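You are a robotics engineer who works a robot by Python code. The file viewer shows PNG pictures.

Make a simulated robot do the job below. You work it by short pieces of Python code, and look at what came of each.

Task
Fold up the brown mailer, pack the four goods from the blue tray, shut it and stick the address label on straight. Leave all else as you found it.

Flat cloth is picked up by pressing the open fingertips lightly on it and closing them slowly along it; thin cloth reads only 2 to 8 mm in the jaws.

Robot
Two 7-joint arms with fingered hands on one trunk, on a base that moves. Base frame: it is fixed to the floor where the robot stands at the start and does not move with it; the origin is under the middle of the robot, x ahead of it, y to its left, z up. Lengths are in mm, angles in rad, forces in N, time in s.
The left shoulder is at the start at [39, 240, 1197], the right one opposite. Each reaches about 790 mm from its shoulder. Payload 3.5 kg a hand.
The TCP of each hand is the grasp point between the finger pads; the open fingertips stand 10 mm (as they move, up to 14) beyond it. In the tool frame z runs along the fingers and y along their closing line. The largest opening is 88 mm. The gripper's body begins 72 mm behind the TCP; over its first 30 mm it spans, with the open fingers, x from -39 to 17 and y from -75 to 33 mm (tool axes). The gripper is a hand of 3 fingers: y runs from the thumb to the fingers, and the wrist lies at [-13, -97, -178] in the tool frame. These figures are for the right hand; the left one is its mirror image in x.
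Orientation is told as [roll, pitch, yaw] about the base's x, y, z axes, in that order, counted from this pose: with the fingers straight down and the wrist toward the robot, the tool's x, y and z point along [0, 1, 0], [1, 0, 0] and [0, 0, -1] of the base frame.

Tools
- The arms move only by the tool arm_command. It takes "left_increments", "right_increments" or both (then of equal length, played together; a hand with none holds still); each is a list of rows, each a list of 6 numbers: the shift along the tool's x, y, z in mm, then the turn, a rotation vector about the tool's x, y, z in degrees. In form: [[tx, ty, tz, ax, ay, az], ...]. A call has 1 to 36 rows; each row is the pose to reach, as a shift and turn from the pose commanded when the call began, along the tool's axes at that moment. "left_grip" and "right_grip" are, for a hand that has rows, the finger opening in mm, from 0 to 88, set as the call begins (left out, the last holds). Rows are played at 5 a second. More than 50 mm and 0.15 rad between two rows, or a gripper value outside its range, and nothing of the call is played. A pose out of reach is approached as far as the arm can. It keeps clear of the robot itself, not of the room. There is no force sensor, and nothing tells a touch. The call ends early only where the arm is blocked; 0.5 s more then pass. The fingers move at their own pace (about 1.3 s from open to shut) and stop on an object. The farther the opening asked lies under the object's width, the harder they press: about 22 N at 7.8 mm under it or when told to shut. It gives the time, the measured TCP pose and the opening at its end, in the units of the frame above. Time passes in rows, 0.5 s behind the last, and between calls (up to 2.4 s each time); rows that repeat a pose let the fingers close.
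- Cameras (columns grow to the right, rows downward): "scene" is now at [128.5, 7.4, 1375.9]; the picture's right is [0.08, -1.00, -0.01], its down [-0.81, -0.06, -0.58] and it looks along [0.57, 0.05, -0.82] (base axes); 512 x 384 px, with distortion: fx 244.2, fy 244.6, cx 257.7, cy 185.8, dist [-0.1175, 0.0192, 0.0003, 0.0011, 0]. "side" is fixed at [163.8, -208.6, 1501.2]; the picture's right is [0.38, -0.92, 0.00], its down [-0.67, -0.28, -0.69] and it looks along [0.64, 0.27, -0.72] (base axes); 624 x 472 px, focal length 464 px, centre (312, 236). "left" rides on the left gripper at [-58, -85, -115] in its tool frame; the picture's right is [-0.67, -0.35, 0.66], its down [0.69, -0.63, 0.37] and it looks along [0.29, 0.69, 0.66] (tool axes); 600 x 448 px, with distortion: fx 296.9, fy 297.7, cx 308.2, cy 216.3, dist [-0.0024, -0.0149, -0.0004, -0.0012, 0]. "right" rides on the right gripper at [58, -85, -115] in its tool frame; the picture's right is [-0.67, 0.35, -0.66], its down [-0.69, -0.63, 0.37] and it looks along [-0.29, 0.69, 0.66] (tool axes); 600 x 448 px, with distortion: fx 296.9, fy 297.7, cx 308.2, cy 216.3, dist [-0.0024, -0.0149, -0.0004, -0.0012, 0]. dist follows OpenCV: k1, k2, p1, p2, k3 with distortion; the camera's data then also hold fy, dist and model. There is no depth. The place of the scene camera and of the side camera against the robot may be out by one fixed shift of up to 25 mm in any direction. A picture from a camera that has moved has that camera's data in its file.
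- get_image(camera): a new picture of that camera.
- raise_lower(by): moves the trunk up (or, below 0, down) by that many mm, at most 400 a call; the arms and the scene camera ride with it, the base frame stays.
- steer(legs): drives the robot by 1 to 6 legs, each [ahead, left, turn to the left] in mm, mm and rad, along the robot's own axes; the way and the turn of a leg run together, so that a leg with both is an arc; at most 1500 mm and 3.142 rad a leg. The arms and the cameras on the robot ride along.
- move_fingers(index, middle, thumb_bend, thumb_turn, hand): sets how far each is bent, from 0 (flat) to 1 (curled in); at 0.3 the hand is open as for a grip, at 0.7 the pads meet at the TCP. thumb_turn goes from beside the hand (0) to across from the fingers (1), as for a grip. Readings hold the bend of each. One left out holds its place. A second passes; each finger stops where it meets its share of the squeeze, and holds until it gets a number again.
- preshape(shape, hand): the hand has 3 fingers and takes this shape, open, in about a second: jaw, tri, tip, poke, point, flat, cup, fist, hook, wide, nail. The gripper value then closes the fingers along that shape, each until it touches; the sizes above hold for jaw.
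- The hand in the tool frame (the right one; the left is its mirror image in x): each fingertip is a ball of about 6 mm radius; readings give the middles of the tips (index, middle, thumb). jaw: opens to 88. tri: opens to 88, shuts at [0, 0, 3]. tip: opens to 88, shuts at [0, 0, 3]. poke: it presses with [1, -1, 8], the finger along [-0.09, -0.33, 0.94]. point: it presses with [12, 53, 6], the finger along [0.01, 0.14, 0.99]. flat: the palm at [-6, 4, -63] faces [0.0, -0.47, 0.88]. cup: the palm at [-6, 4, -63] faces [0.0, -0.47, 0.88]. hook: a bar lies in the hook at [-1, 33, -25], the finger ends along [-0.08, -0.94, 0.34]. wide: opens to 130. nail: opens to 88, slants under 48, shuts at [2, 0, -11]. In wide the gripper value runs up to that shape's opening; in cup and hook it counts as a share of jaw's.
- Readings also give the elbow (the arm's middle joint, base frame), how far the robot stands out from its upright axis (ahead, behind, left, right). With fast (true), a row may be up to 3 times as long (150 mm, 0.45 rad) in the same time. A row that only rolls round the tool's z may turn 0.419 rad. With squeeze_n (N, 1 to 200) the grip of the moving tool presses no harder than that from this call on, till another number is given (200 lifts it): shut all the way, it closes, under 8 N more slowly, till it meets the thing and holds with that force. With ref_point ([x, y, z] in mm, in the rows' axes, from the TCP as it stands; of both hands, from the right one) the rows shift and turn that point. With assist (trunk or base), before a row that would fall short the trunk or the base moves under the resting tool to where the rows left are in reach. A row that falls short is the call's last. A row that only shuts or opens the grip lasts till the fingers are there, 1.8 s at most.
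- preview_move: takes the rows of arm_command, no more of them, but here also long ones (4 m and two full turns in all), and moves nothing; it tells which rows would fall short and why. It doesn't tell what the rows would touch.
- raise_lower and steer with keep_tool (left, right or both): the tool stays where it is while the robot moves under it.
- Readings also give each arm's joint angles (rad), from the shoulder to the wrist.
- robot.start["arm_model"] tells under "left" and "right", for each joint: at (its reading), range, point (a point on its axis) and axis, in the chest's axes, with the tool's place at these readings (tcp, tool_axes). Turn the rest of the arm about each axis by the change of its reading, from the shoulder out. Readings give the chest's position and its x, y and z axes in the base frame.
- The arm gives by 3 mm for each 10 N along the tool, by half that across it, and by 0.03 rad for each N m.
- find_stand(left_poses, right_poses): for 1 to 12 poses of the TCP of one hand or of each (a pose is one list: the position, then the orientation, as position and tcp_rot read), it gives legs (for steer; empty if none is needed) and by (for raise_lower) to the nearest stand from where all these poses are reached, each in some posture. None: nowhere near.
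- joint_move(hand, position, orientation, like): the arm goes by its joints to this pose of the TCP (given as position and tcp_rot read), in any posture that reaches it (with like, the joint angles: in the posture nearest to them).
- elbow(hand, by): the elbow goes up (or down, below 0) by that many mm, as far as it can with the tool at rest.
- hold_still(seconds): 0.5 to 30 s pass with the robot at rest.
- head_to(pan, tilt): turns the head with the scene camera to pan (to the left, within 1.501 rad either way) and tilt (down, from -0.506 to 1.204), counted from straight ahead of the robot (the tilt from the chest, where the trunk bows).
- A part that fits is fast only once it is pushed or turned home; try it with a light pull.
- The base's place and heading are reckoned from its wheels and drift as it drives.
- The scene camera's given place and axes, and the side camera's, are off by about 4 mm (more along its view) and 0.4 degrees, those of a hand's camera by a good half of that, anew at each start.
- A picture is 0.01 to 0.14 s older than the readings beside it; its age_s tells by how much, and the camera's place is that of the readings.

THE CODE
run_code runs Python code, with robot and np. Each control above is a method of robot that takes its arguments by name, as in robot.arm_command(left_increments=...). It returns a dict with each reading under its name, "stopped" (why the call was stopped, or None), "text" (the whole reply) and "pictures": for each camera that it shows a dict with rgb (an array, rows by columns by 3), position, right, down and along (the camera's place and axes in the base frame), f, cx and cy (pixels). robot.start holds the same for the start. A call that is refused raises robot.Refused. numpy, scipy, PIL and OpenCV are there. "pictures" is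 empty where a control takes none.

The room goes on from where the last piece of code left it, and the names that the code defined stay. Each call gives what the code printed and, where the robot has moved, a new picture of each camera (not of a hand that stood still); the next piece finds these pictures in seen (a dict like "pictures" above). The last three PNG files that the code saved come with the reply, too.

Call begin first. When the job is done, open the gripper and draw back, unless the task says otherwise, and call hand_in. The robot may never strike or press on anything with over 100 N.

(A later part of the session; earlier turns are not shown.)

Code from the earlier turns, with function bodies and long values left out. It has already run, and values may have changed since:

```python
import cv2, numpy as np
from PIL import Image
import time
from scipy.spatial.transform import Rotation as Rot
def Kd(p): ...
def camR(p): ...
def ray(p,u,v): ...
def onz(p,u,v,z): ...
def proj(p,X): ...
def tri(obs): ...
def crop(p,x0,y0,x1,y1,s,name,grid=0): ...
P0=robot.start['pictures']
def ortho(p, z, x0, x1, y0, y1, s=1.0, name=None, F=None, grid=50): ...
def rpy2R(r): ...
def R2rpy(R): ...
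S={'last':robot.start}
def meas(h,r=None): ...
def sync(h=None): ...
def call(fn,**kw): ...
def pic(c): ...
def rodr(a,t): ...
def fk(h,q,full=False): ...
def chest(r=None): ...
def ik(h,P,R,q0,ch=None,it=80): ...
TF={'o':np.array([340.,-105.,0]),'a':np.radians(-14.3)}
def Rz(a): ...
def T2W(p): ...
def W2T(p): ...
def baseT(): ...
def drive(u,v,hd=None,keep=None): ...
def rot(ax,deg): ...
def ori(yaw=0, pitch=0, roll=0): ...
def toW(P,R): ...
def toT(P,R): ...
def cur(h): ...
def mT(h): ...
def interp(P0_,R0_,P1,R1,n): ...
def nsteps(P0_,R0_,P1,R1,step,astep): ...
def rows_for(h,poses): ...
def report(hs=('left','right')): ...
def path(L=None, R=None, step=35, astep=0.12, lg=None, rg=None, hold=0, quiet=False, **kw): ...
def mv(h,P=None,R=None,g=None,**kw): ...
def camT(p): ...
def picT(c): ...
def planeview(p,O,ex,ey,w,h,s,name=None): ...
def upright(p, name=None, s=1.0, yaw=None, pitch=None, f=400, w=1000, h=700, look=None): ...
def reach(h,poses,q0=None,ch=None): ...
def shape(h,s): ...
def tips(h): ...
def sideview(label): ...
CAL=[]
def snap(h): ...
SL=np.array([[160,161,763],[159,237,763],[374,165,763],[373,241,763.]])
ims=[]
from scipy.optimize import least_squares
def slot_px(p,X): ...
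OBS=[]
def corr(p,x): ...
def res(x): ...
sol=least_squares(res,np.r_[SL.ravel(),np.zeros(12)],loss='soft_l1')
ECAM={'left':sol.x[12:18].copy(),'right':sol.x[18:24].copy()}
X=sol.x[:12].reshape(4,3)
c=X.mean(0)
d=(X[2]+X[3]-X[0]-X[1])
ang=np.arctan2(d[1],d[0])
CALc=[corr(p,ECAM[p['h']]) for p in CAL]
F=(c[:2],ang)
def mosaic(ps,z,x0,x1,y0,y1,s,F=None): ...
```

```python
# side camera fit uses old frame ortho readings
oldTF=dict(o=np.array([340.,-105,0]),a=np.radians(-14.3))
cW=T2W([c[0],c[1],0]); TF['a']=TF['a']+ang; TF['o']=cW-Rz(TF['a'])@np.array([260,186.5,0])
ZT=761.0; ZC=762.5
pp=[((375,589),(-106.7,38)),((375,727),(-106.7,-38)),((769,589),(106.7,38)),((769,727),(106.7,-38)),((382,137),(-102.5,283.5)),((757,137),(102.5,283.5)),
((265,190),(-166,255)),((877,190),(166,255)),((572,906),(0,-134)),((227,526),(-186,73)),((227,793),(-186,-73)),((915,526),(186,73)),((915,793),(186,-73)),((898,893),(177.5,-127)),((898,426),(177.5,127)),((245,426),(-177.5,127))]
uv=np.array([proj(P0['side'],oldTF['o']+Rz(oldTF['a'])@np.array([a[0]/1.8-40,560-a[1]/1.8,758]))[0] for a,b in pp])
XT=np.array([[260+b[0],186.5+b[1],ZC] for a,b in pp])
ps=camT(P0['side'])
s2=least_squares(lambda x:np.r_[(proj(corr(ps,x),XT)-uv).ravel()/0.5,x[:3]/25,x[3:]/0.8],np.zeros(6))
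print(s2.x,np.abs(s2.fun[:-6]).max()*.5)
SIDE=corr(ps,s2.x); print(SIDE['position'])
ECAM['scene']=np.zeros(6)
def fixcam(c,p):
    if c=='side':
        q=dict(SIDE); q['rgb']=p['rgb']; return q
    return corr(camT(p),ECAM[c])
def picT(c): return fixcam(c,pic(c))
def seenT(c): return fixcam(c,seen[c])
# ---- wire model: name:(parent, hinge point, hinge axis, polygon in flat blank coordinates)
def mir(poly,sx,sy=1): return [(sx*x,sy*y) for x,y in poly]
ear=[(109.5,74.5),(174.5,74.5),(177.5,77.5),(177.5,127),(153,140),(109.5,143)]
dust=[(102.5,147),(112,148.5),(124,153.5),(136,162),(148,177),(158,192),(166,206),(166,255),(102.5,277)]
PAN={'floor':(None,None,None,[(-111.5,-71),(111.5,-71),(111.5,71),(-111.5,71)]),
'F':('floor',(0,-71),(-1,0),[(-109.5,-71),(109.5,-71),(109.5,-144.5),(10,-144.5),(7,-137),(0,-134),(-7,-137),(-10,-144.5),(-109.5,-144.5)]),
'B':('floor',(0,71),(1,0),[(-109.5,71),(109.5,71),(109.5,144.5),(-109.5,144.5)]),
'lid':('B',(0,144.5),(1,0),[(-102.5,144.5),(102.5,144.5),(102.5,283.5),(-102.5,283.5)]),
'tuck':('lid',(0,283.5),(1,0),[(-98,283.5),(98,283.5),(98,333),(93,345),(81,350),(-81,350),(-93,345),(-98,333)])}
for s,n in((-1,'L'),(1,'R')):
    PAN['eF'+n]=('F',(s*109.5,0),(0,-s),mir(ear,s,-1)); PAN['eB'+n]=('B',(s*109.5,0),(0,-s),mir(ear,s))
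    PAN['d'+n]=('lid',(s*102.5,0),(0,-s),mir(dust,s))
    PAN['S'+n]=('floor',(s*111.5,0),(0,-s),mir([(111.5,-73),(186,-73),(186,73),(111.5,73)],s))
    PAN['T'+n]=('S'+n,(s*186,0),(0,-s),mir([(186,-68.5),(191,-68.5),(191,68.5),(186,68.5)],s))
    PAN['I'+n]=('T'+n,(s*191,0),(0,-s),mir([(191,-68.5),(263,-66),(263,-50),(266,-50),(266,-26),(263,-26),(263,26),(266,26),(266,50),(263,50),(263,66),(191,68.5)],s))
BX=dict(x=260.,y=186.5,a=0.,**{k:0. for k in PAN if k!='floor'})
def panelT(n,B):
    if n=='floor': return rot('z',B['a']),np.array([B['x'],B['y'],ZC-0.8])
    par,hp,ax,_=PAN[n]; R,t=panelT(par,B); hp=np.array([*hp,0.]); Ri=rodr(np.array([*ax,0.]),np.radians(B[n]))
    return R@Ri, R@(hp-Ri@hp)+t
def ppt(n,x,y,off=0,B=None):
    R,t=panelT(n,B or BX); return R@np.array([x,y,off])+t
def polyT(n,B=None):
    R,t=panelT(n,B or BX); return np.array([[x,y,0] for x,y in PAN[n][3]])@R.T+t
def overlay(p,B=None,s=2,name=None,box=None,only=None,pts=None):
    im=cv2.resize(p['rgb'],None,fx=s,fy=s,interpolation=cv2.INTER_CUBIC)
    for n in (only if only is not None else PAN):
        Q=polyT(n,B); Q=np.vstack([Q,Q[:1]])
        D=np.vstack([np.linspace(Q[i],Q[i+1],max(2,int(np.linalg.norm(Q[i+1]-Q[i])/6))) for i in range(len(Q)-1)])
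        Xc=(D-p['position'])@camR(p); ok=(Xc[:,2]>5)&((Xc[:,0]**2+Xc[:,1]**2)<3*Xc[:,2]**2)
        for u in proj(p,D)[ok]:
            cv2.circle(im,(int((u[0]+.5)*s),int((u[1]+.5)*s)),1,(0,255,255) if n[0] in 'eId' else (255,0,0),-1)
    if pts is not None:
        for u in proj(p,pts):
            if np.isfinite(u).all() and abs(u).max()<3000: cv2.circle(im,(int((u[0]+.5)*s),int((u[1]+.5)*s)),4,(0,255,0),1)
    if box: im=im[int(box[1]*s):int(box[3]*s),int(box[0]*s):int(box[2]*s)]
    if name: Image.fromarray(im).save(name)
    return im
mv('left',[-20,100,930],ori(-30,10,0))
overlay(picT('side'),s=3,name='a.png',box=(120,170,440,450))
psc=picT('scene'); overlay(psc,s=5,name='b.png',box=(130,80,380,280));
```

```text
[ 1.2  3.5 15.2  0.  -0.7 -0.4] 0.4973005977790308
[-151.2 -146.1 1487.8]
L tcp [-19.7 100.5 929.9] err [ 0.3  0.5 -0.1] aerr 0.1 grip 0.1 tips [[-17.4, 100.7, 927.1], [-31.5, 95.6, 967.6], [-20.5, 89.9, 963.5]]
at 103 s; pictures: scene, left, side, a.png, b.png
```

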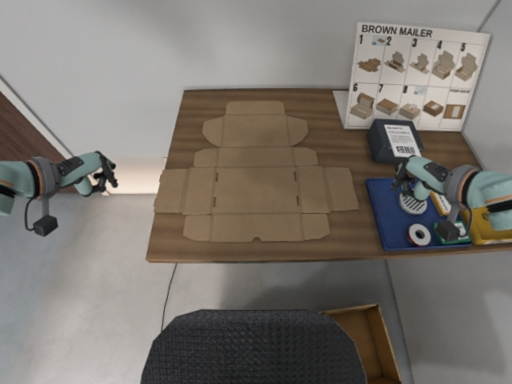

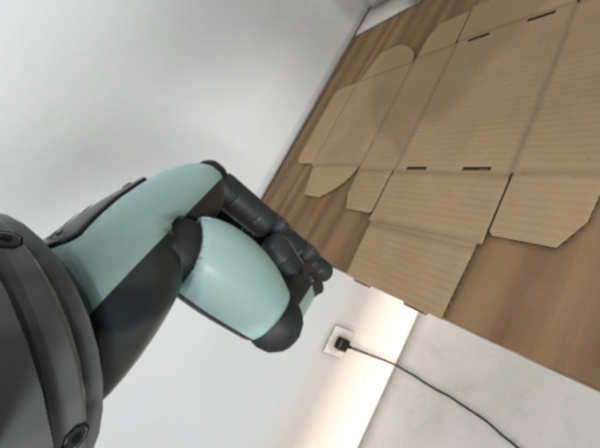

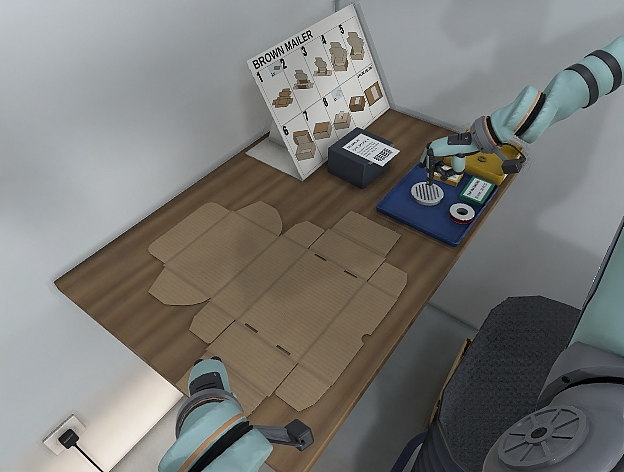

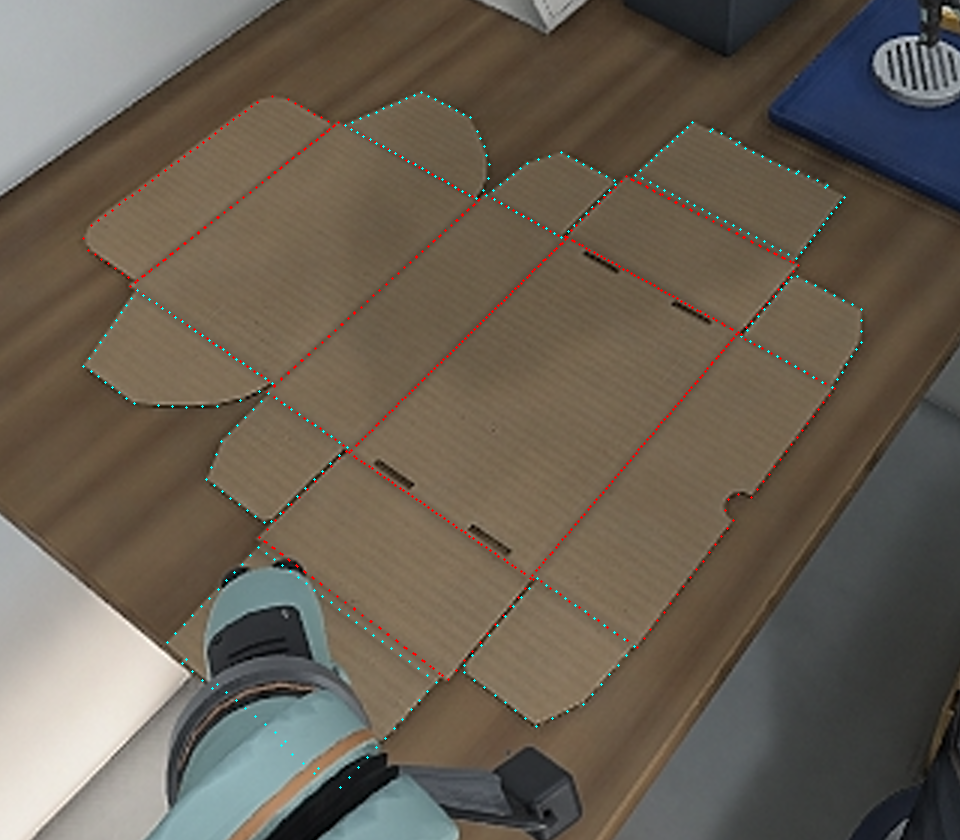

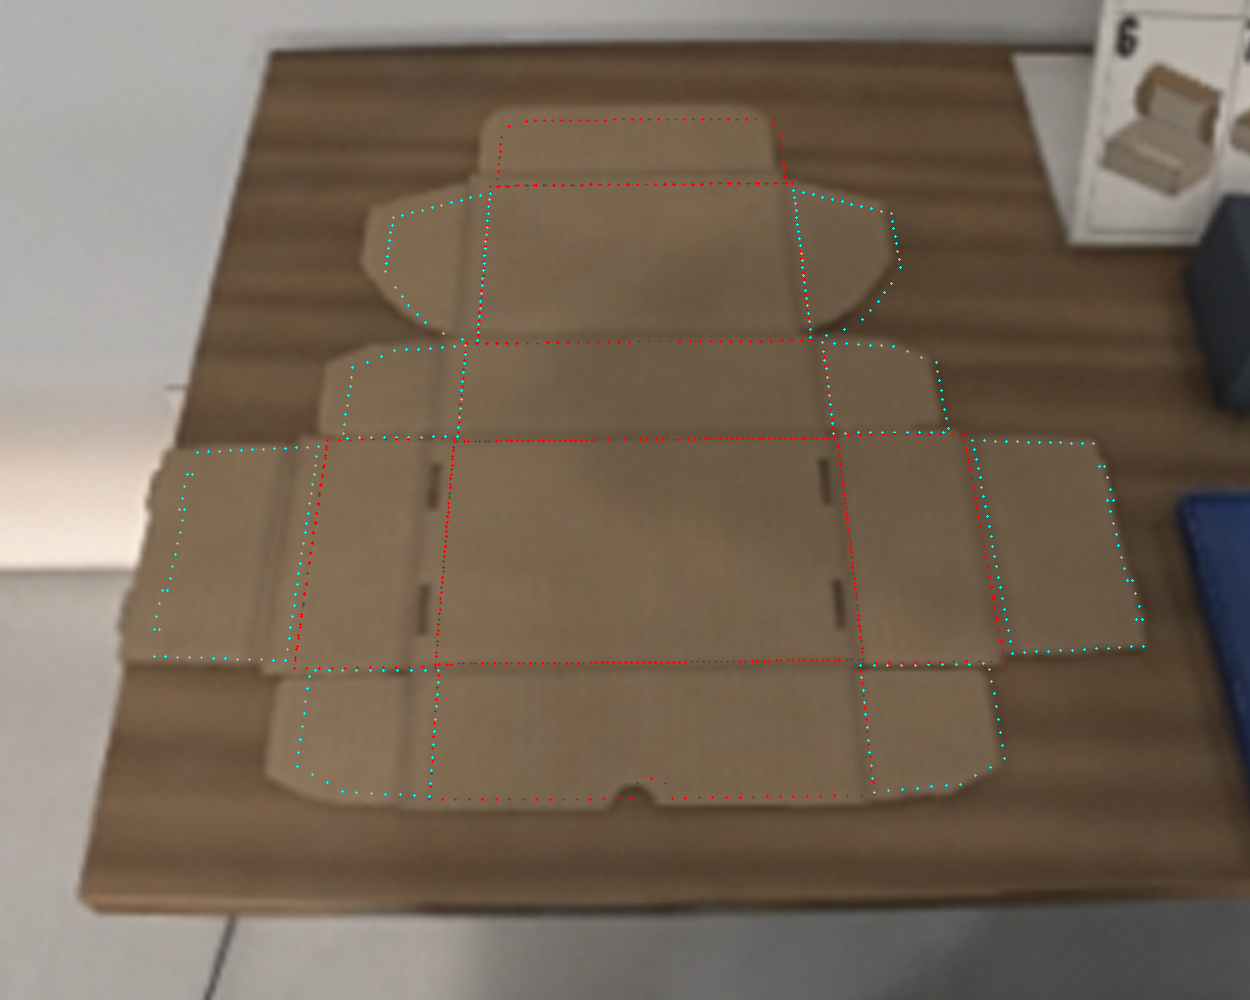

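```python
pp=[((434,486),(-106.7,38)),((423,610),(-106.7,-38)),((825,481),(106.7,38)),((839,605),(106.7,-38)),((633,786),(0,-134)),((370,208),(-166,255)),((889,205),(166,255)),((265,774),(-177.5,-127)),((1004,766),(177.5,-127)),((1148,653),(263,-66)),((1097,437),(263,66)),((120,662),(-263,-66)),((326,362),(-177.5,127)),((936,358),(177.5,127))]
uv=np.array([[a[0]/5+129.5,a[1]/5+79.5] for a,b in pp]); XT=np.array([[260+b[0],186.5+b[1],ZC] for a,b in pp])
s3=least_squares(lambda x:np.r_[(proj(corr(psc,x),XT)-uv).ravel()/0.4,x[:3]/25,x[3:]/0.6],np.zeros(6))
print(np.round(s3.x,2).tolist(),np.abs(s3.fun[:-6]).max()*.4)
ECAM['scene']=s3.x.copy()
overlay(picT('scene'),s=5,name='b.png',box=(130,80,380,280));
print(baseT(), W2T(S['last']['chest position']))
import inspect
```

```text
[11.09, 2.26, 25.77, 0.19, -0.21, 0.03] 0.6859575053478579
(np.float64(249.54475941838476), np.float64(-297.3078652143935), np.float64(89.44703007711803)) [ 250.3 -290.1 1168.3]
at 103 s; pictures: b.png
```

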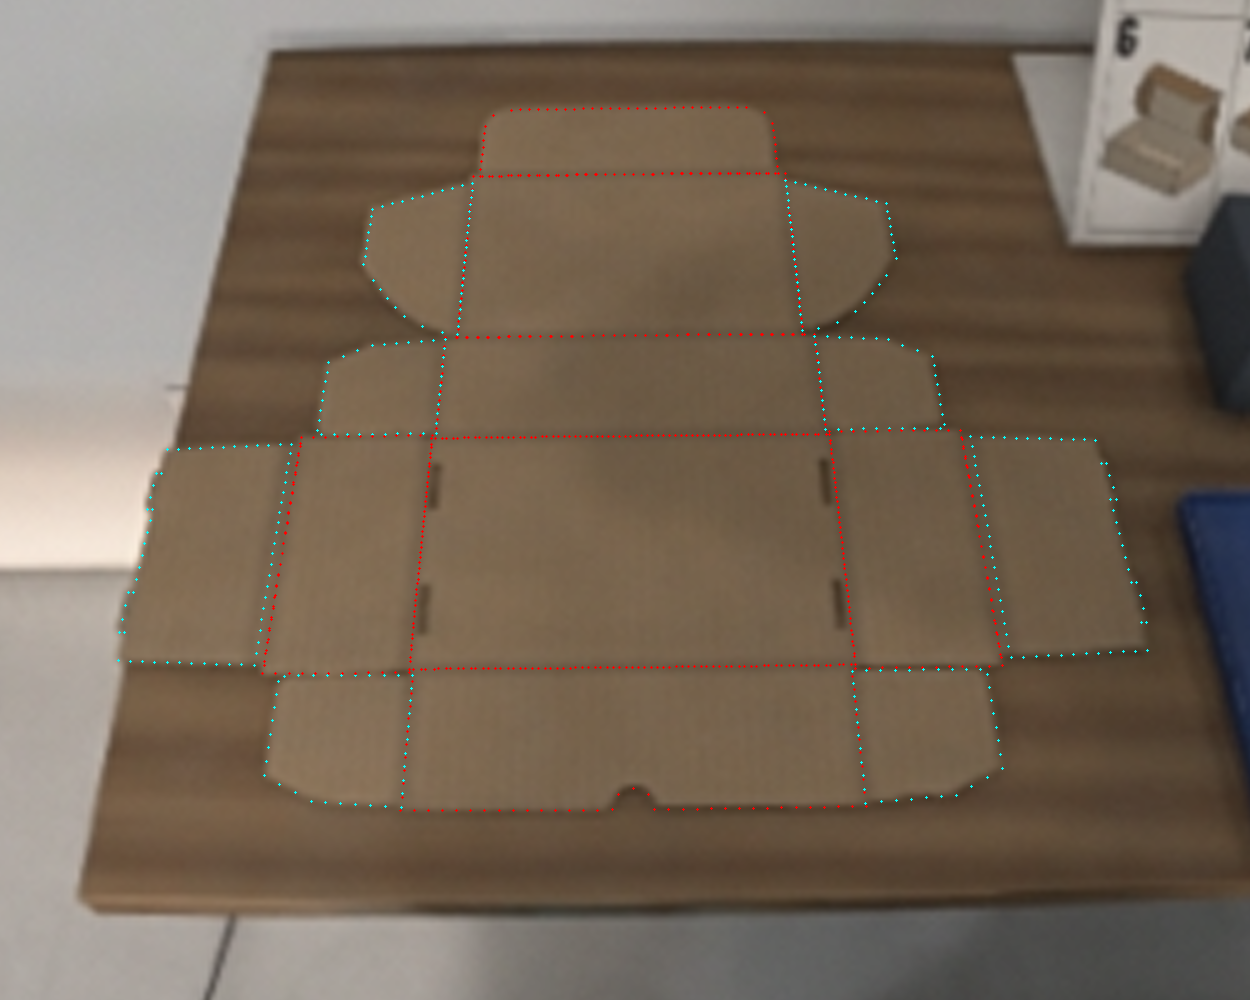

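```python
mv('right',[260,170,900],ori(0,0,0),quiet=True)
shape('right','nail'); mv('right',g=45,hold=3,quiet=True)
reach('left',[([150,230,880],ori(-55,42,0))])
mv('left',[150,230,880],ori(-55,42,0))
pl=picT('left'); print(pl['position'])
mv('right',[200,150,900],ori(0,0,0))
pl=picT('left'); P,R=mT('right')
o=np.ascontiguousarray(planeview(pl,P+R@np.array([0,-70,20.]),R[:,1],-R[:,2],140,100,8))
for y in range(-60,61,10):
    for z in range(-70,21,10): cv2.drawMarker(o,(int((y+70)*8),int((z+80)*8)),(255,0,0) if y or z else (255,255,0),cv2.MARKER_CROSS,5,1)
Image.fromarray(o).save('a.png'); print(S['last']['right_fingertips'])
```

```text
left [150. 230. 880.] err (np.float64(0.1), np.float64(0.0)) q [0.76, 1.0, -1.05, 1.72, 0.22, 0.15, 0.77] elbow [-202.9  -65.  1039.5]
L tcp [151.1 232.1 878.9] err [ 1.1  2.1 -1.1] aerr 0.2 grip 0.1 tips [[154.4, 232.1, 877.3], [123.2, 222.0, 905.5], [132.5, 213.4, 902.2]]
[ 69.3  97.3 907.7]
R tcp [200.2 152.3 897.9] err [ 0.2  2.3 -2.1] aerr 0.5 grip 43.4 tips [[200.3, 180.5, 909.2], [208.5, 149.7, 937.2], [200.4, 122.8, 909.1]]
[[0.2, 28.2, -11.4], [-8.2, -2.7, -39.3], [-0.3, -29.5, -11.1]]
at 111 s; pictures: scene, right, left, side, a.png
```

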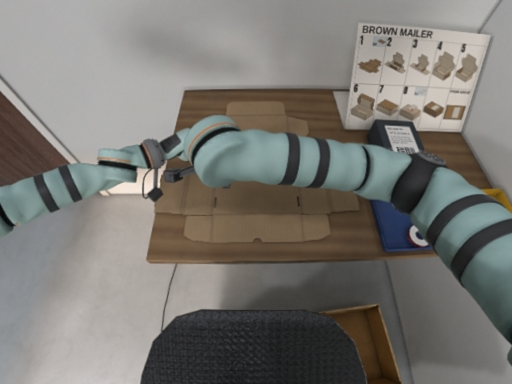

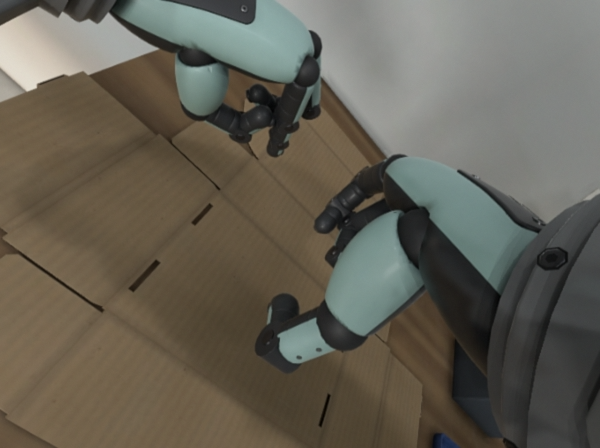

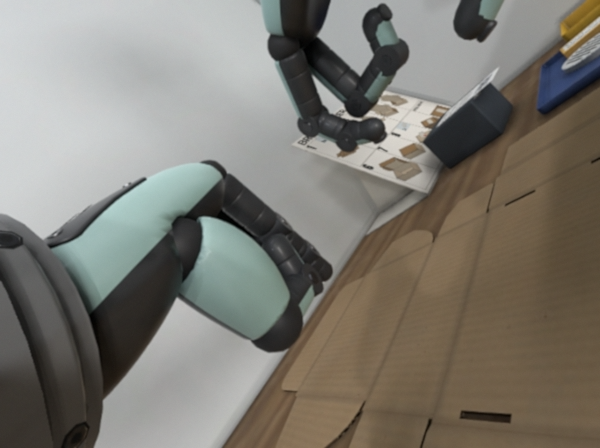

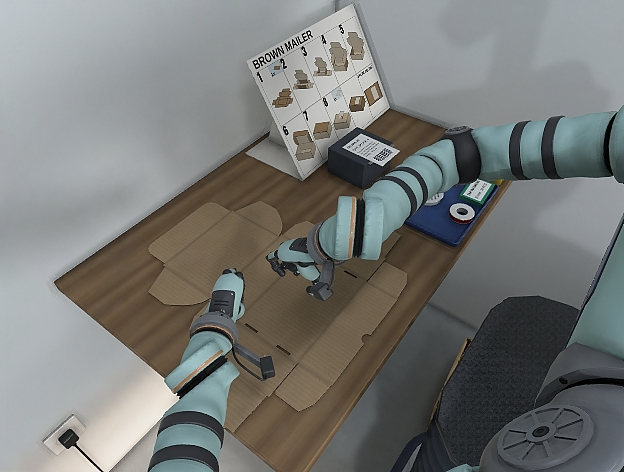

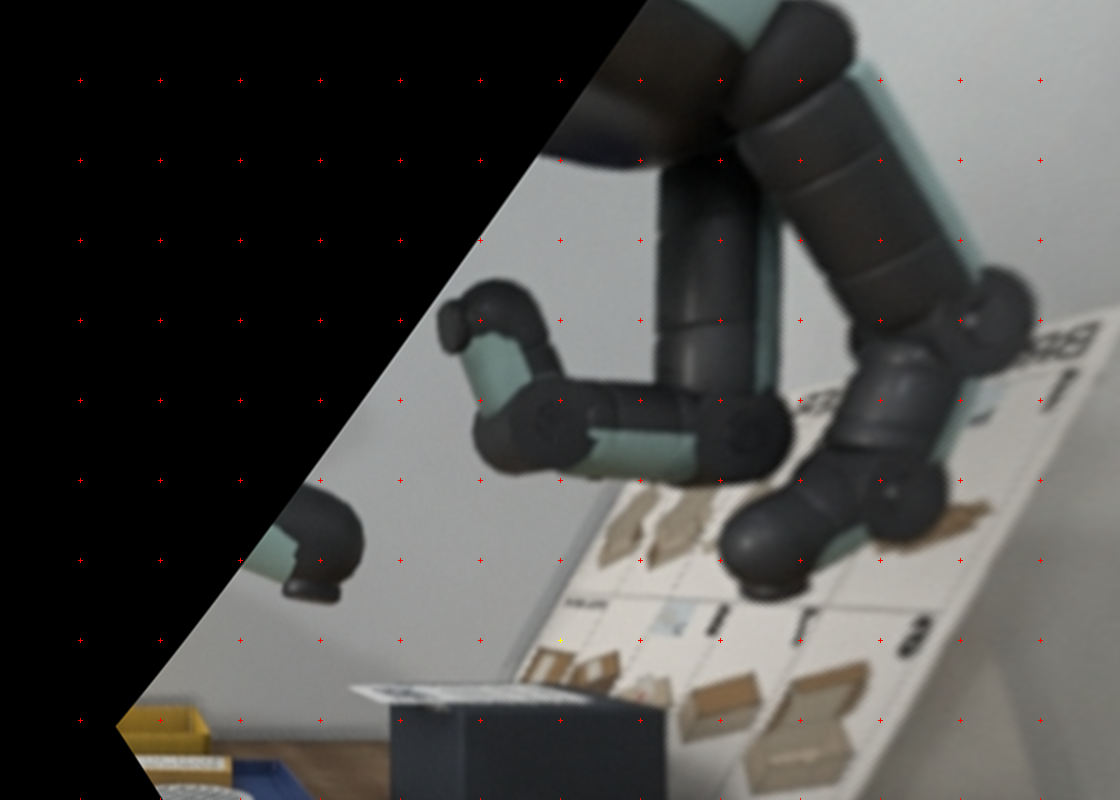

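```python
def tl(h,i): return np.array(S['last'][h+'_fingertips'][i],float)
def at(h,i,X,R,loc=None):
    loc=tl(h,i) if loc is None else np.array(loc,float)
    return (np.array(X,float)-R@loc,R)
def fingers(h,**kw):
    r=call('move_fingers',hand=h,**kw); print(h,r[h+'_bend'],r[h+'_fingertips']); return r
def touch(h,i=0,zc=None,zmax=12,press=1.5,st=1.5,verbose=False):
    # go down till the tip stops following; then leave 'press' mm of squeeze
    P,R=cur(h); z0=tips(h)[i][2]; zs=[]
    for k in range(1,int(zmax/st)+1):
        mv(h,P-[0,0,st*k],quiet=True); z=tips(h)[i][2]; lag=z-(z0-st*k); zs.append(round(z,1))
        if lag>press: break
    print(h,'touch',zs,'lag %.1f'%lag); return z
mv('right',[380,60,880],ori(10,0,0),quiet=True)
RL=ori(-50,10,0)
path(L=[at('left',0,[190,170,830],RL),at('left',0,[200,160,775],RL)])
touch('left')
fingers('right',index=0.05,middle=0.1)
RR=ori(0,0,0)
path(R=[at('right',2,[335,28,800],RR),at('right',2,[335,28,775],RR)])
touch('right',2,press=1.0,st=1.0)
report()
```

```text
L tcp [198.2 160.9 778.6] err [0.4 0.4 0.8] aerr 0.5 grip 0.1 tips [[200.4, 160.4, 775.8], [185.3, 160.7, 816.3], [193.7, 151.5, 812.2]]
left touch [np.float64(773.1), np.float64(771.6), np.float64(770.0), np.float64(767.5), np.float64(767.3), np.float64(767.3), np.float64(768.6)] lag 3.3
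right [0.17, 0.4, 0.38, 1.0] [[8.0, 66.5, -9.9], [-8.7, 40.4, -4.0], [-0.3, -29.5, -11.1]]
R tcp [333.2  58.3 764.4] err [-1.5  0.8  0.5] aerr 0.6 grip 90.5 tips [[324.5, 134.9, 780.1], [343.1, 125.5, 768.9], [333.5, 28.7, 775.2]]
right touch [np.float64(772.4), np.float64(771.7), np.float64(771.5), np.float64(770.5), np.float64(770.5), np.float64(768.3), np.float64(767.6), np.float64(766.6), np.float64(766.9), np.float64(766.5)] lag 1.3
L tcp [197.7 161.4 770.9] err [0.  0.8 3.6] aerr 0.2 grip 0.1 tips [[199.5, 160.5, 768.8], [184.8, 160.9, 808.6], [193.1, 151.9, 805.3]]
R tcp [334.6  59.4 756.2] err [-0.1  1.9  2.3] aerr 1.6 grip 90.7 tips [[325.7, 135.6, 773.1], [343.7, 136.8, 765.6], [334.9, 29.6, 766.5]]
at 129 s; pictures: scene, right, left, side
```

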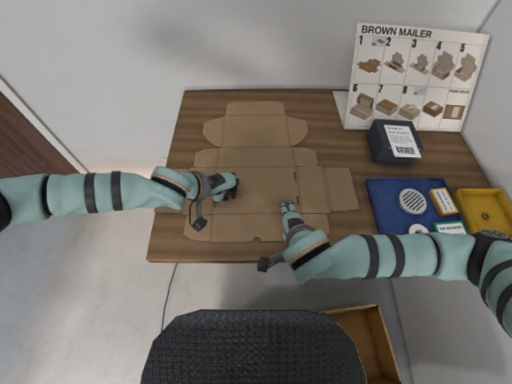

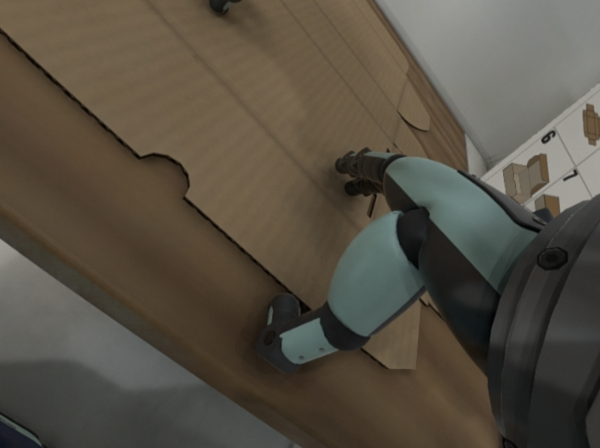

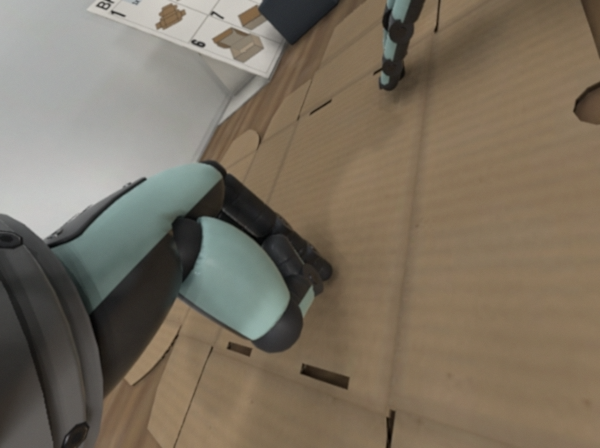

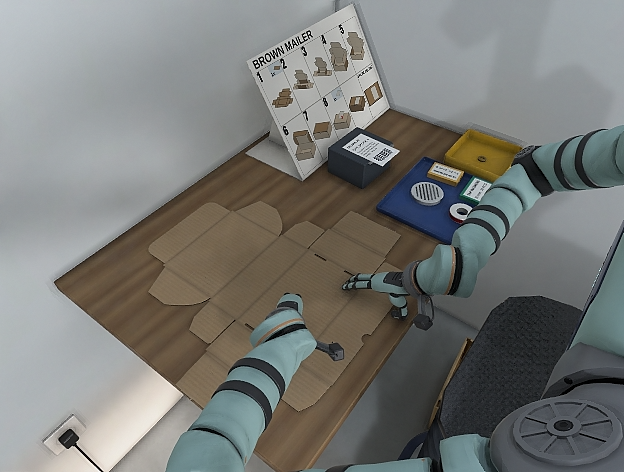

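```python
mv('right',cur('right')[0]+[0,0,10],quiet=True)
fingers('right',index=0.0,middle=0.0); call('hold_still',seconds=1)
path(R=[at('right',2,[335,30,772],RR)])
touch('right',2,press=1.0,st=1.0)
report(['right'])
P,R=cur('right'); ims=[]
for dv in (4,7,9,11,13):
    mv('right',P+[0,dv,0],quiet=True,step=2); print(dv,tips('right')[2],tl('right',2))
    ims.append(crop(pic('right'),200,230,360,390,2.5,'t.png'))
Image.fromarray(np.hstack(ims[1:])).save('a.png')
```

```text
right [0.0, 0.0, 0.38, 1.0] [[9.0, 81.2, -20.8], [-9.0, 88.8, -15.9], [-0.3, -29.5, -11.1]]
R tcp [333.7  60.5 760.1] err [-1.   1.  -0.8] aerr 0.1 grip 95.8 tips [[324.7, 141.6, 781.1], [342.7, 149.3, 776.2], [334.1, 31.0, 771.1]]
right touch [np.float64(767.1), np.float64(767.2), np.float64(767.5), np.float64(767.1), np.float64(767.4)] lag 1.2
R tcp [334.4  60.8 756.3] err [-0.3  1.3  0.4] aerr 0.1 grip 95.9 tips [[325.4, 142.0, 777.2], [343.4, 149.6, 772.3], [334.7, 31.3, 767.4]]
4 [333.6  35.  767.3] [ -0.3 -29.5 -11.1]
7 [333.1  36.7 768. ] [ -0.3 -29.5 -11.1]
9 [334.1  36.7 767.2] [ -0.3 -30.  -11.1]
11 [332.9  38.6 766.5] [ -0.3 -30.  -11.1]
13 [333.7  40.6 767.8] [ -0.6 -31.1 -11.2]
at 138 s; pictures: scene, right, side, t.png, a.png
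```

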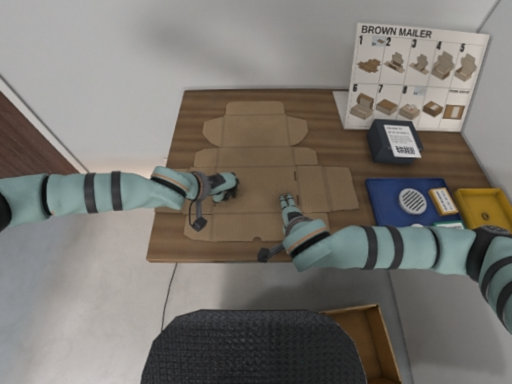

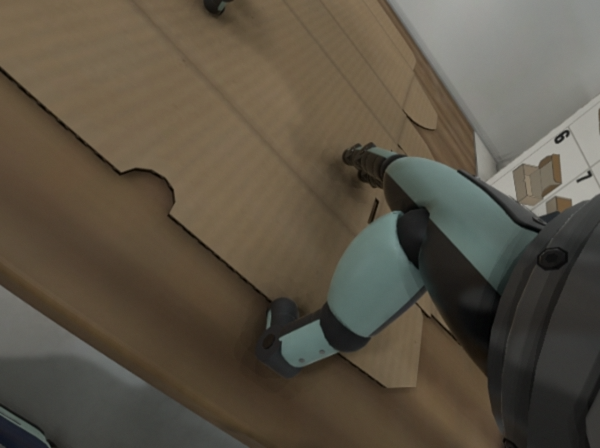

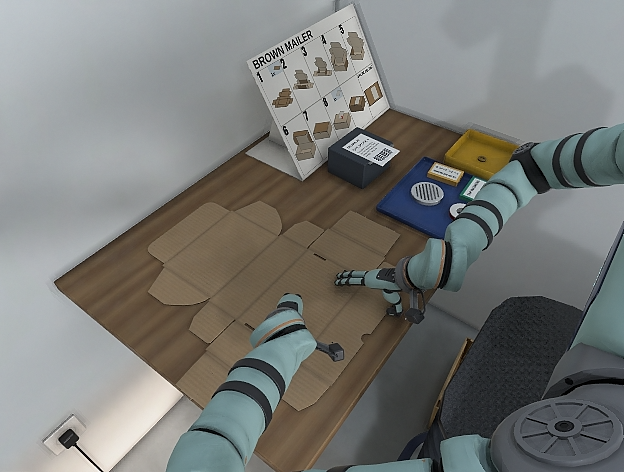

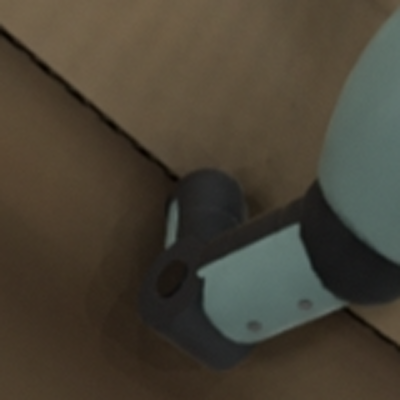

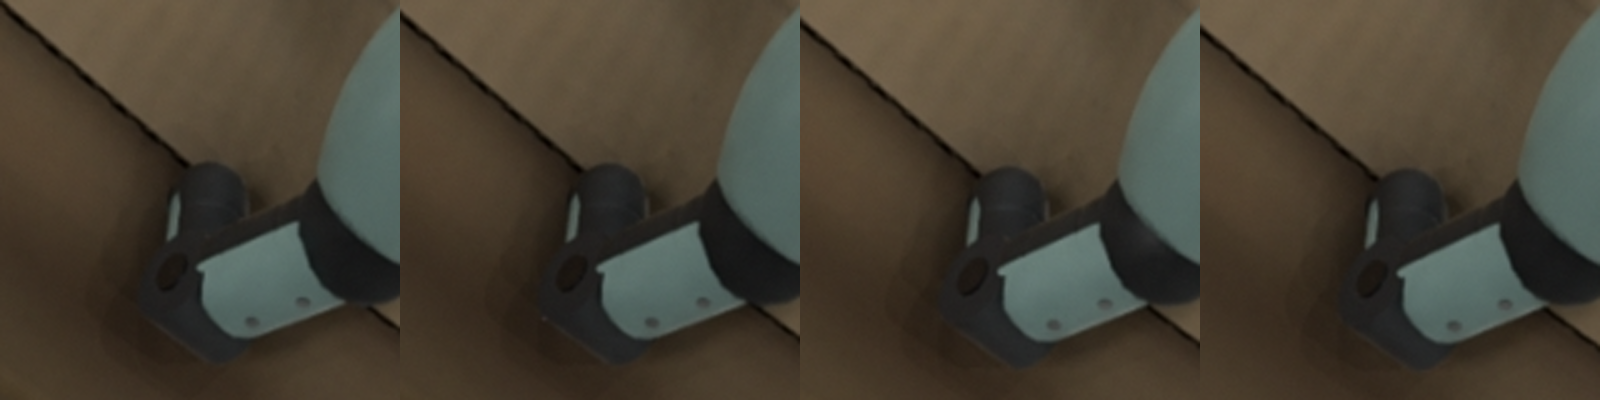

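```python
P,R=cur('right'); ims=[]
for d in ([0,0.5,3],[0,1,6],[0,2,10],[0,4,14]):
    mv('right',P+d,quiet=True,step=2); print(d,tips('right')[2],tl('right',2))
    ims.append(crop(pic('right'),200,230,360,390,2.5,'t.png'))
Image.fromarray(np.hstack(ims)).save('t.png')
```

```text
[0, 0.5, 3] [334.3  43.1 768.5] [  0.6 -29.8 -10.7]
[0, 1, 6] [334.5  44.  771.4] [  0.6 -29.8 -10.7]
[0, 2, 10] [333.2  47.1 775.8] [  0.7 -29.1 -10.9]
[0, 4, 14] [332.8  46.2 780.9] [  0.7 -29.1 -10.9]
at 141 s; pictures: scene, right, side, t.png
```

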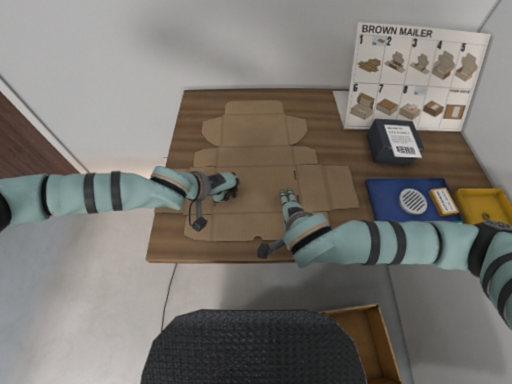

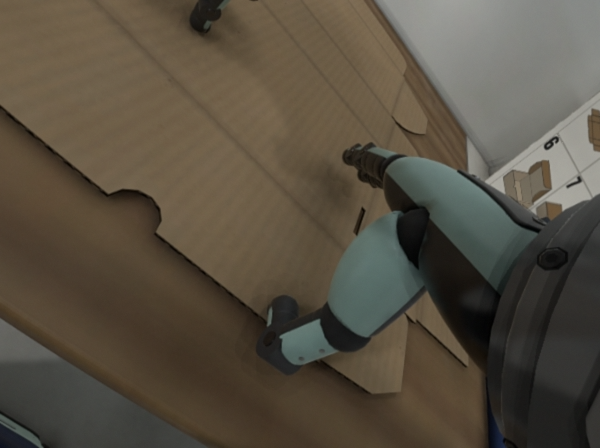

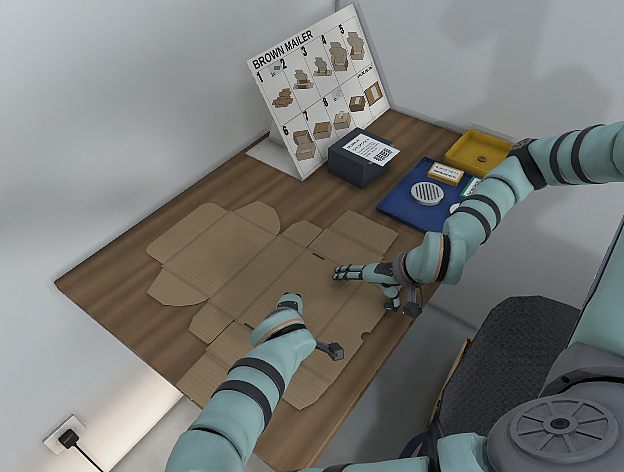

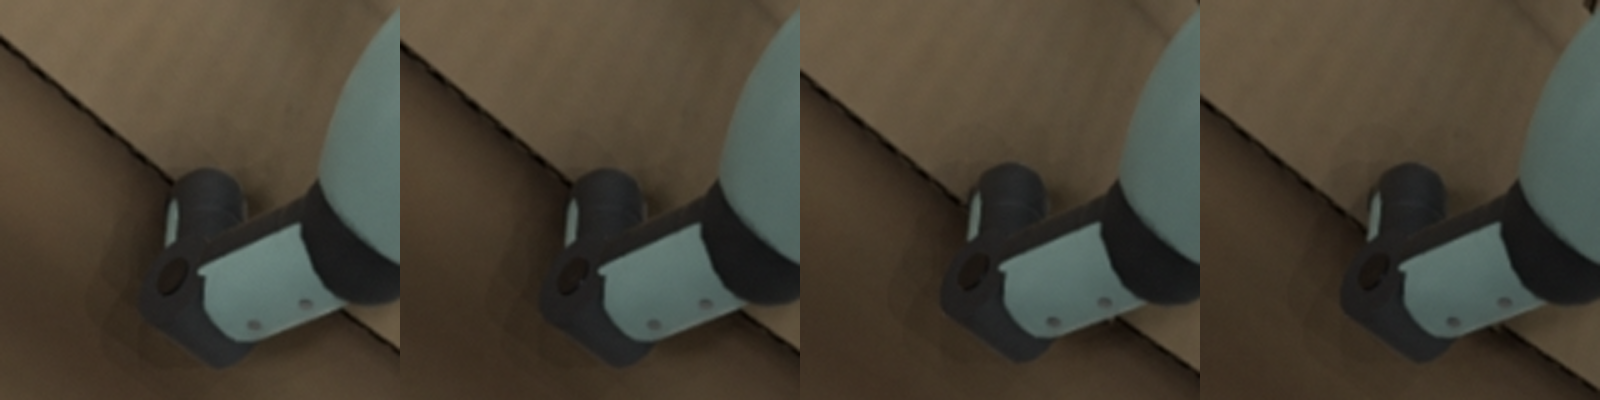

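```python
from matplotlib.path import Path as MPath
```

```text
Traceback (most recent call last):
  File "code27", line 2, in <module>
    from matplotlib.path import Path as MPath
ModuleNotFoundError: No module named 'matplotlib'
at 141 s; pictures: none, as the robot has not moved
```

```python
def inpoly(poly,X):
    poly=np.array(poly,float); ins=np.zeros(len(X),bool); j=len(poly)-1
    for i in range(len(poly)):
        xi,yi=poly[i]; xj,yj=poly[j]
        if yi!=yj: ins^=((yi>X[:,1])!=(yj>X[:,1]))&(X[:,0]<(xj-xi)*(X[:,1]-yi)/(yj-yi)+xi)
        j=i
    return ins
SAMP={}
for n in PAN:
    Q=np.array(PAN[n][3],float); Q=np.vstack([Q,Q[:1]]); a=[];d=[]
    for i in range(len(Q)-1):
        L=np.linalg.norm(Q[i+1]-Q[i]); k=max(1,int(L/5))
        for t in (np.arange(k)+.5)/k: a.append([*(Q[i]+(Q[i+1]-Q[i])*t),0]); d.append([*((Q[i+1]-Q[i])/L),0])
    SAMP[n]=(np.array(a),np.array(d))
def fproj(p,X):
    if '_R' not in p or p.get('_k') is not p['right']: p['_R']=camR(p); p['_k']=p['right']
    Xc=(X-p['position'])@p['_R']; K,d=Kd(p); z=np.maximum(Xc[:,2],1e-3)
    x=Xc[:,0]/z; y=Xc[:,1]/z; r2=x*x+y*y; f=1+d[0]*r2+d[1]*r2*r2
    u=K[0,0]*(x*f+2*d[2]*x*y+d[3]*(r2+2*x*x))+K[0,2]; v=K[1,1]*(y*f+d[2]*(r2+2*y*y)+2*d[3]*x*y)+K[1,2]
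    H,W=p['rgb'].shape[:2]; ok=(Xc[:,2]>5)&(r2<3)&(u>2)&(v>2)&(u<W-3)&(v<H-3)
    return np.stack([u,v],1),ok
def grads(p,sig):
    key='_g%.1f'%sig
    if key not in p or p[key][2] is not p['rgb']:
        f=p['rgb'].astype(np.float32); g=cv2.GaussianBlur(np.log(f.mean(2)+10),(0,0),sig)
        brown=((f[...,0]>f[...,1]*1.06)&(f[...,0]>f[...,2]*1.2)).astype(np.uint8)
        m=cv2.dilate(brown,np.ones((5,5),np.uint8)).astype(np.float32)
        p[key]=(cv2.Sobel(g,cv2.CV_32F,1,0)*m*sig/8,cv2.Sobel(g,cv2.CV_32F,0,1)*m*sig/8,p['rgb'])
    return p[key][:2]
def desc(n): return [n]+[k for m in PAN if PAN[m][0]==n for k in desc(m)]
def score(ps,B,names,sig):
    Ts={n:panelT(n,B) for n in PAN}
    X=np.vstack([SAMP[n][0]@Ts[n][0].T+Ts[n][1] for n in names]); D=np.vstack([SAMP[n][1]@Ts[n][0].T for n in names]); tot=0
    for p in ps:
        uv,ok=fproj(p,X); uv2,_=fproj(p,X+D); o=p['position']
        for n,(R,t) in Ts.items():
            if n[0]=='T': continue
            ol=R.T@(o-t); Xl=(X-t)@R; c_=(np.abs(Xl[:,2])>2.5)&(Xl[:,2]*ol[2]<0)&ok
            if c_.any():
                s=ol[2]/(ol[2]-Xl[c_,2]); ok[np.where(c_)[0][inpoly(PAN[n][3],ol[:2]+(Xl[c_,:2]-ol[:2])*s[:,None])]]=False
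        if not ok.any(): continue
        t_=(uv2-uv)[ok]; t_/=np.linalg.norm(t_,axis=1)[:,None]+1e-9; gx,gy=grads(p,sig); m=uv[ok].astype(np.float32)
        a=cv2.remap(gx,m[:,:1],m[:,1:],cv2.INTER_LINEAR)[:,0]; b=cv2.remap(gy,m[:,:1],m[:,1:],cv2.INTER_LINEAR)[:,0]
        gn=np.abs(-a*t_[:,1]+b*t_[:,0]); gt=np.abs(a*t_[:,0]+b*t_[:,1])
        tot+=np.tanh(np.maximum(gn-gt,0)/0.06).sum()
    return tot
def fit(keys,ps=None,rng=None,B=None,names=None,quiet=False):
    B=B if B is not None else BX
    if ps is None: ps=[picT(c) for c in ('side','scene','left','right')]
    rng=rng or {}
    for it,(sig,sc) in enumerate([(2.0,1),(1.3,.35),(1.0,.12)]):
        for k in keys:
            nm=names or ([n for n in PAN if n[0]!='T'] if k in('x','y','a') else [n for n in desc(k) if n[0]!='T'])
            r=rng.get(k,8 if k in('x','y') else 3 if k=='a' else 20)*sc
            vals=B[k]+np.linspace(-r,r,17 if it==0 else 9)
            B[k]=float(vals[np.argmax([score(ps,{**B,k:v},nm,sig) for v in vals])])
    if not quiet: print({k:round(B[k],1) for k in keys})
    return ps
def show(ps,name='a.png',B=None,only=None):
    ims=[]
    for p in ps:
        W=p['rgb'].shape[1]
        if W==624 or W==512:
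            uv,_=fproj(p,np.vstack([polyT(n,B) for n in PAN])); c=(uv.min(0)+uv.max(0))/2; hw=max((uv.max(0)-uv.min(0))*[1,4/3])/2+12
            s=300/hw; im=overlay(p,B,s=s,only=only); im=cv2.copyMakeBorder(im,600,600,600,600,cv2.BORDER_CONSTANT)
            x,y=(c*s+600).astype(int); ims.append(im[y-224:y+224,x-300:x+300])
        else: ims.append(overlay(p,B,s=1,only=only))
    if len(ims)%2: ims.append(ims[0]*0)
    Image.fromarray(np.vstack([np.hstack(ims[i:i+2]) for i in range(0,len(ims),2)])).save(name)
t=time.time(); ps=fit(['a','x','y','a']); print(time.time()-t); show(ps)
```

```text
{'a': 0.8, 'x': 262.2, 'y': 192.6}
5.4556403160095215
at 141 s; pictures: a.png
```

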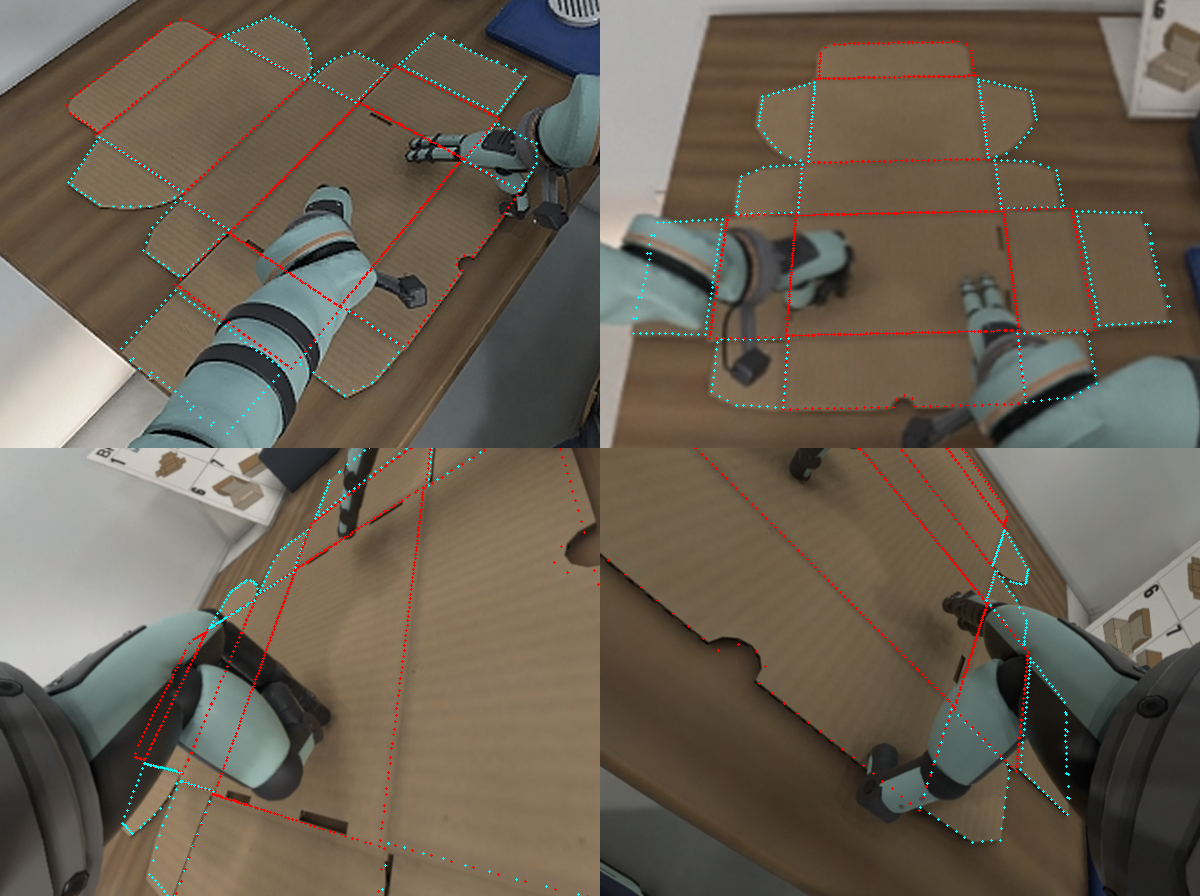

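```python
from scipy.optimize import minimize
def refine(keys,ps,B=None,sigs=(1.5,1.0),names=None):
    B=B if B is not None else BX
    sc=np.array([2 if k in('x','y') else 0.7 if k=='a' else 2.5 for k in keys]); nm=names or [n for n in PAN if n[0]!='T']
    for sig in sigs:
        x0=np.array([B[k] for k in keys]); f=lambda x:-score(ps,{**B,**dict(zip(keys,x0+x*sc))},nm,sig)
        r=minimize(f,np.zeros(len(keys)),method='Nelder-Mead',options=dict(initial_simplex=np.vstack([np.zeros(len(keys)),np.eye(len(keys))]),xatol=.05,fatol=.05,maxfev=60*len(keys)))
        B.update(dict(zip(keys,map(float,x0+r.x*sc))))
    print({k:round(B[k],1) for k in keys},round(-r.fun))
refine(['x','y','a'],ps)
for p in ps:
    B=dict(BX); refine(['x','y','a'],[p],B)
report()
```

```text
{'x': 262.3, 'y': 192.5, 'a': 0.8} 1345
{'x': 262.9, 'y': 192.2, 'a': 0.8} 539
{'x': 261.9, 'y': 193.2, 'a': 1.0} 416
{'x': 262.2, 'y': 190.6, 'a': 0.9} 219
{'x': 263.2, 'y': 192.6, 'a': 0.6} 204
L tcp [199.  161.6 770.1] err [1.3 1.  2.8] aerr 0.2 grip 0.1 tips [[201.7, 163.0, 768.4], [186.1, 161.1, 807.8], [194.4, 152.1, 804.5]]
R tcp [333.4  75.3 770.1] err [-1.3 -1.2  0.2] aerr 0.2 grip 96.1 tips [[324.4, 156.5, 791.1], [342.4, 164.1, 786.2], [332.8, 46.2, 780.9]]
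at 141 s; pictures: none, as the robot has not moved
```

```python
path(L=[(cur('left')[0]+[0,0,60],None),([90,225,915],ori(-65,48,0))],R=[(cur('right')[0]+[0,0,60],None),([250,170,900],ori(0,0,0))])
pl=picT('left'); print(pl['position'])
ims=[]
def sideview(label):
    pl=picT('left'); P,R=mT('right')
    o=np.ascontiguousarray(planeview(pl,P+R@np.array([0,-80,25.]),R[:,1],-R[:,2],180,135,2.3))
    for y in range(-60,101,20):
        for z in range(-100,21,20): cv2.drawMarker(o,(int((y+80)*2.3),int((z+110)*2.3)),(255,0,0) if y or z else (255,255,0),cv2.MARKER_CROSS,4,1)
    cv2.putText(o,label,(5,15),0,.5,(255,0,0),1)
    print(label,S['last']['right_fingertips'],S['last']['right_bend']); ims.append(o)
for kw in [dict(index=0,middle=0,thumb_bend=0.7,thumb_turn=1),dict(thumb_bend=0.85),dict(thumb_bend=1.0),dict(index=0.85,middle=0.85,thumb_bend=0.0),dict(index=0.5,middle=0.5,thumb_bend=0.0,thumb_turn=0),dict(index=0,middle=1,thumb_bend=1,thumb_turn=1)]:
    call('move_fingers',hand='right',**kw); call('hold_still',seconds=2); sideview(' '.join('%s=%s'%(k[0]+k[-1],v) for k,v in kw.items()))
Image.fromarray(np.vstack([np.hstack(ims[i:i+3]) for i in (0,3)])).save('a.png')
```

```text
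L tcp [ 90.7 227.2 912.3] err [ 0.7  2.2 -2.7] aerr 0.1 grip 0.1 tips [[94.0, 226.0, 910.6], [59.0, 221.1, 935.7], [66.5, 211.1, 933.5]]
R tcp [250.1 172.3 897.4] err [ 0.1  2.3 -2.6] aerr 0.1 grip 96.1 tips [[241.0, 253.4, 918.3], [259.0, 261.1, 913.4], [249.5, 143.2, 908.3]]
[-14.7 109.  926.5]
ix=0 me=0 td=0.7 tn=1 [[9.0, 81.2, -20.8], [-9.0, 88.8, -15.9], [0.8, -8.2, 2.7]] [0.0, 0.0, 0.75, 0.84]
td=0.85 [[9.0, 81.2, -20.8], [-9.0, 88.8, -15.9], [17.2, 8.1, -4.1]] [0.0, 0.0, 0.91, 0.68]
td=1.0 [[9.0, 81.2, -20.8], [-9.0, 88.8, -15.9], [30.2, 33.6, -38.9]] [0.0, 0.0, 1.0, 0.08]
ix=0.85 me=0.85 td=0.0 [[4.3, -13.5, -19.7], [-7.2, -11.3, -22.5], [2.4, -62.1, -3.0]] [0.84, 0.85, 0.14, 0.94]
ix=0.5 me=0.5 td=0.0 tn=0 [[4.7, 27.8, 2.8], [-8.4, 28.1, 4.4], [74.1, -55.6, -39.8]] [0.5, 0.5, 0.0, 0.38]
ix=0 me=1 td=1 tn=1 [[9.9, 81.0, -19.7], [-8.1, -6.6, -48.2], [10.5, 31.0, -28.6]] [0.0, 1.0, 1.0, 0.93]
at 164 s; pictures: scene, right, left, side, a.png
```

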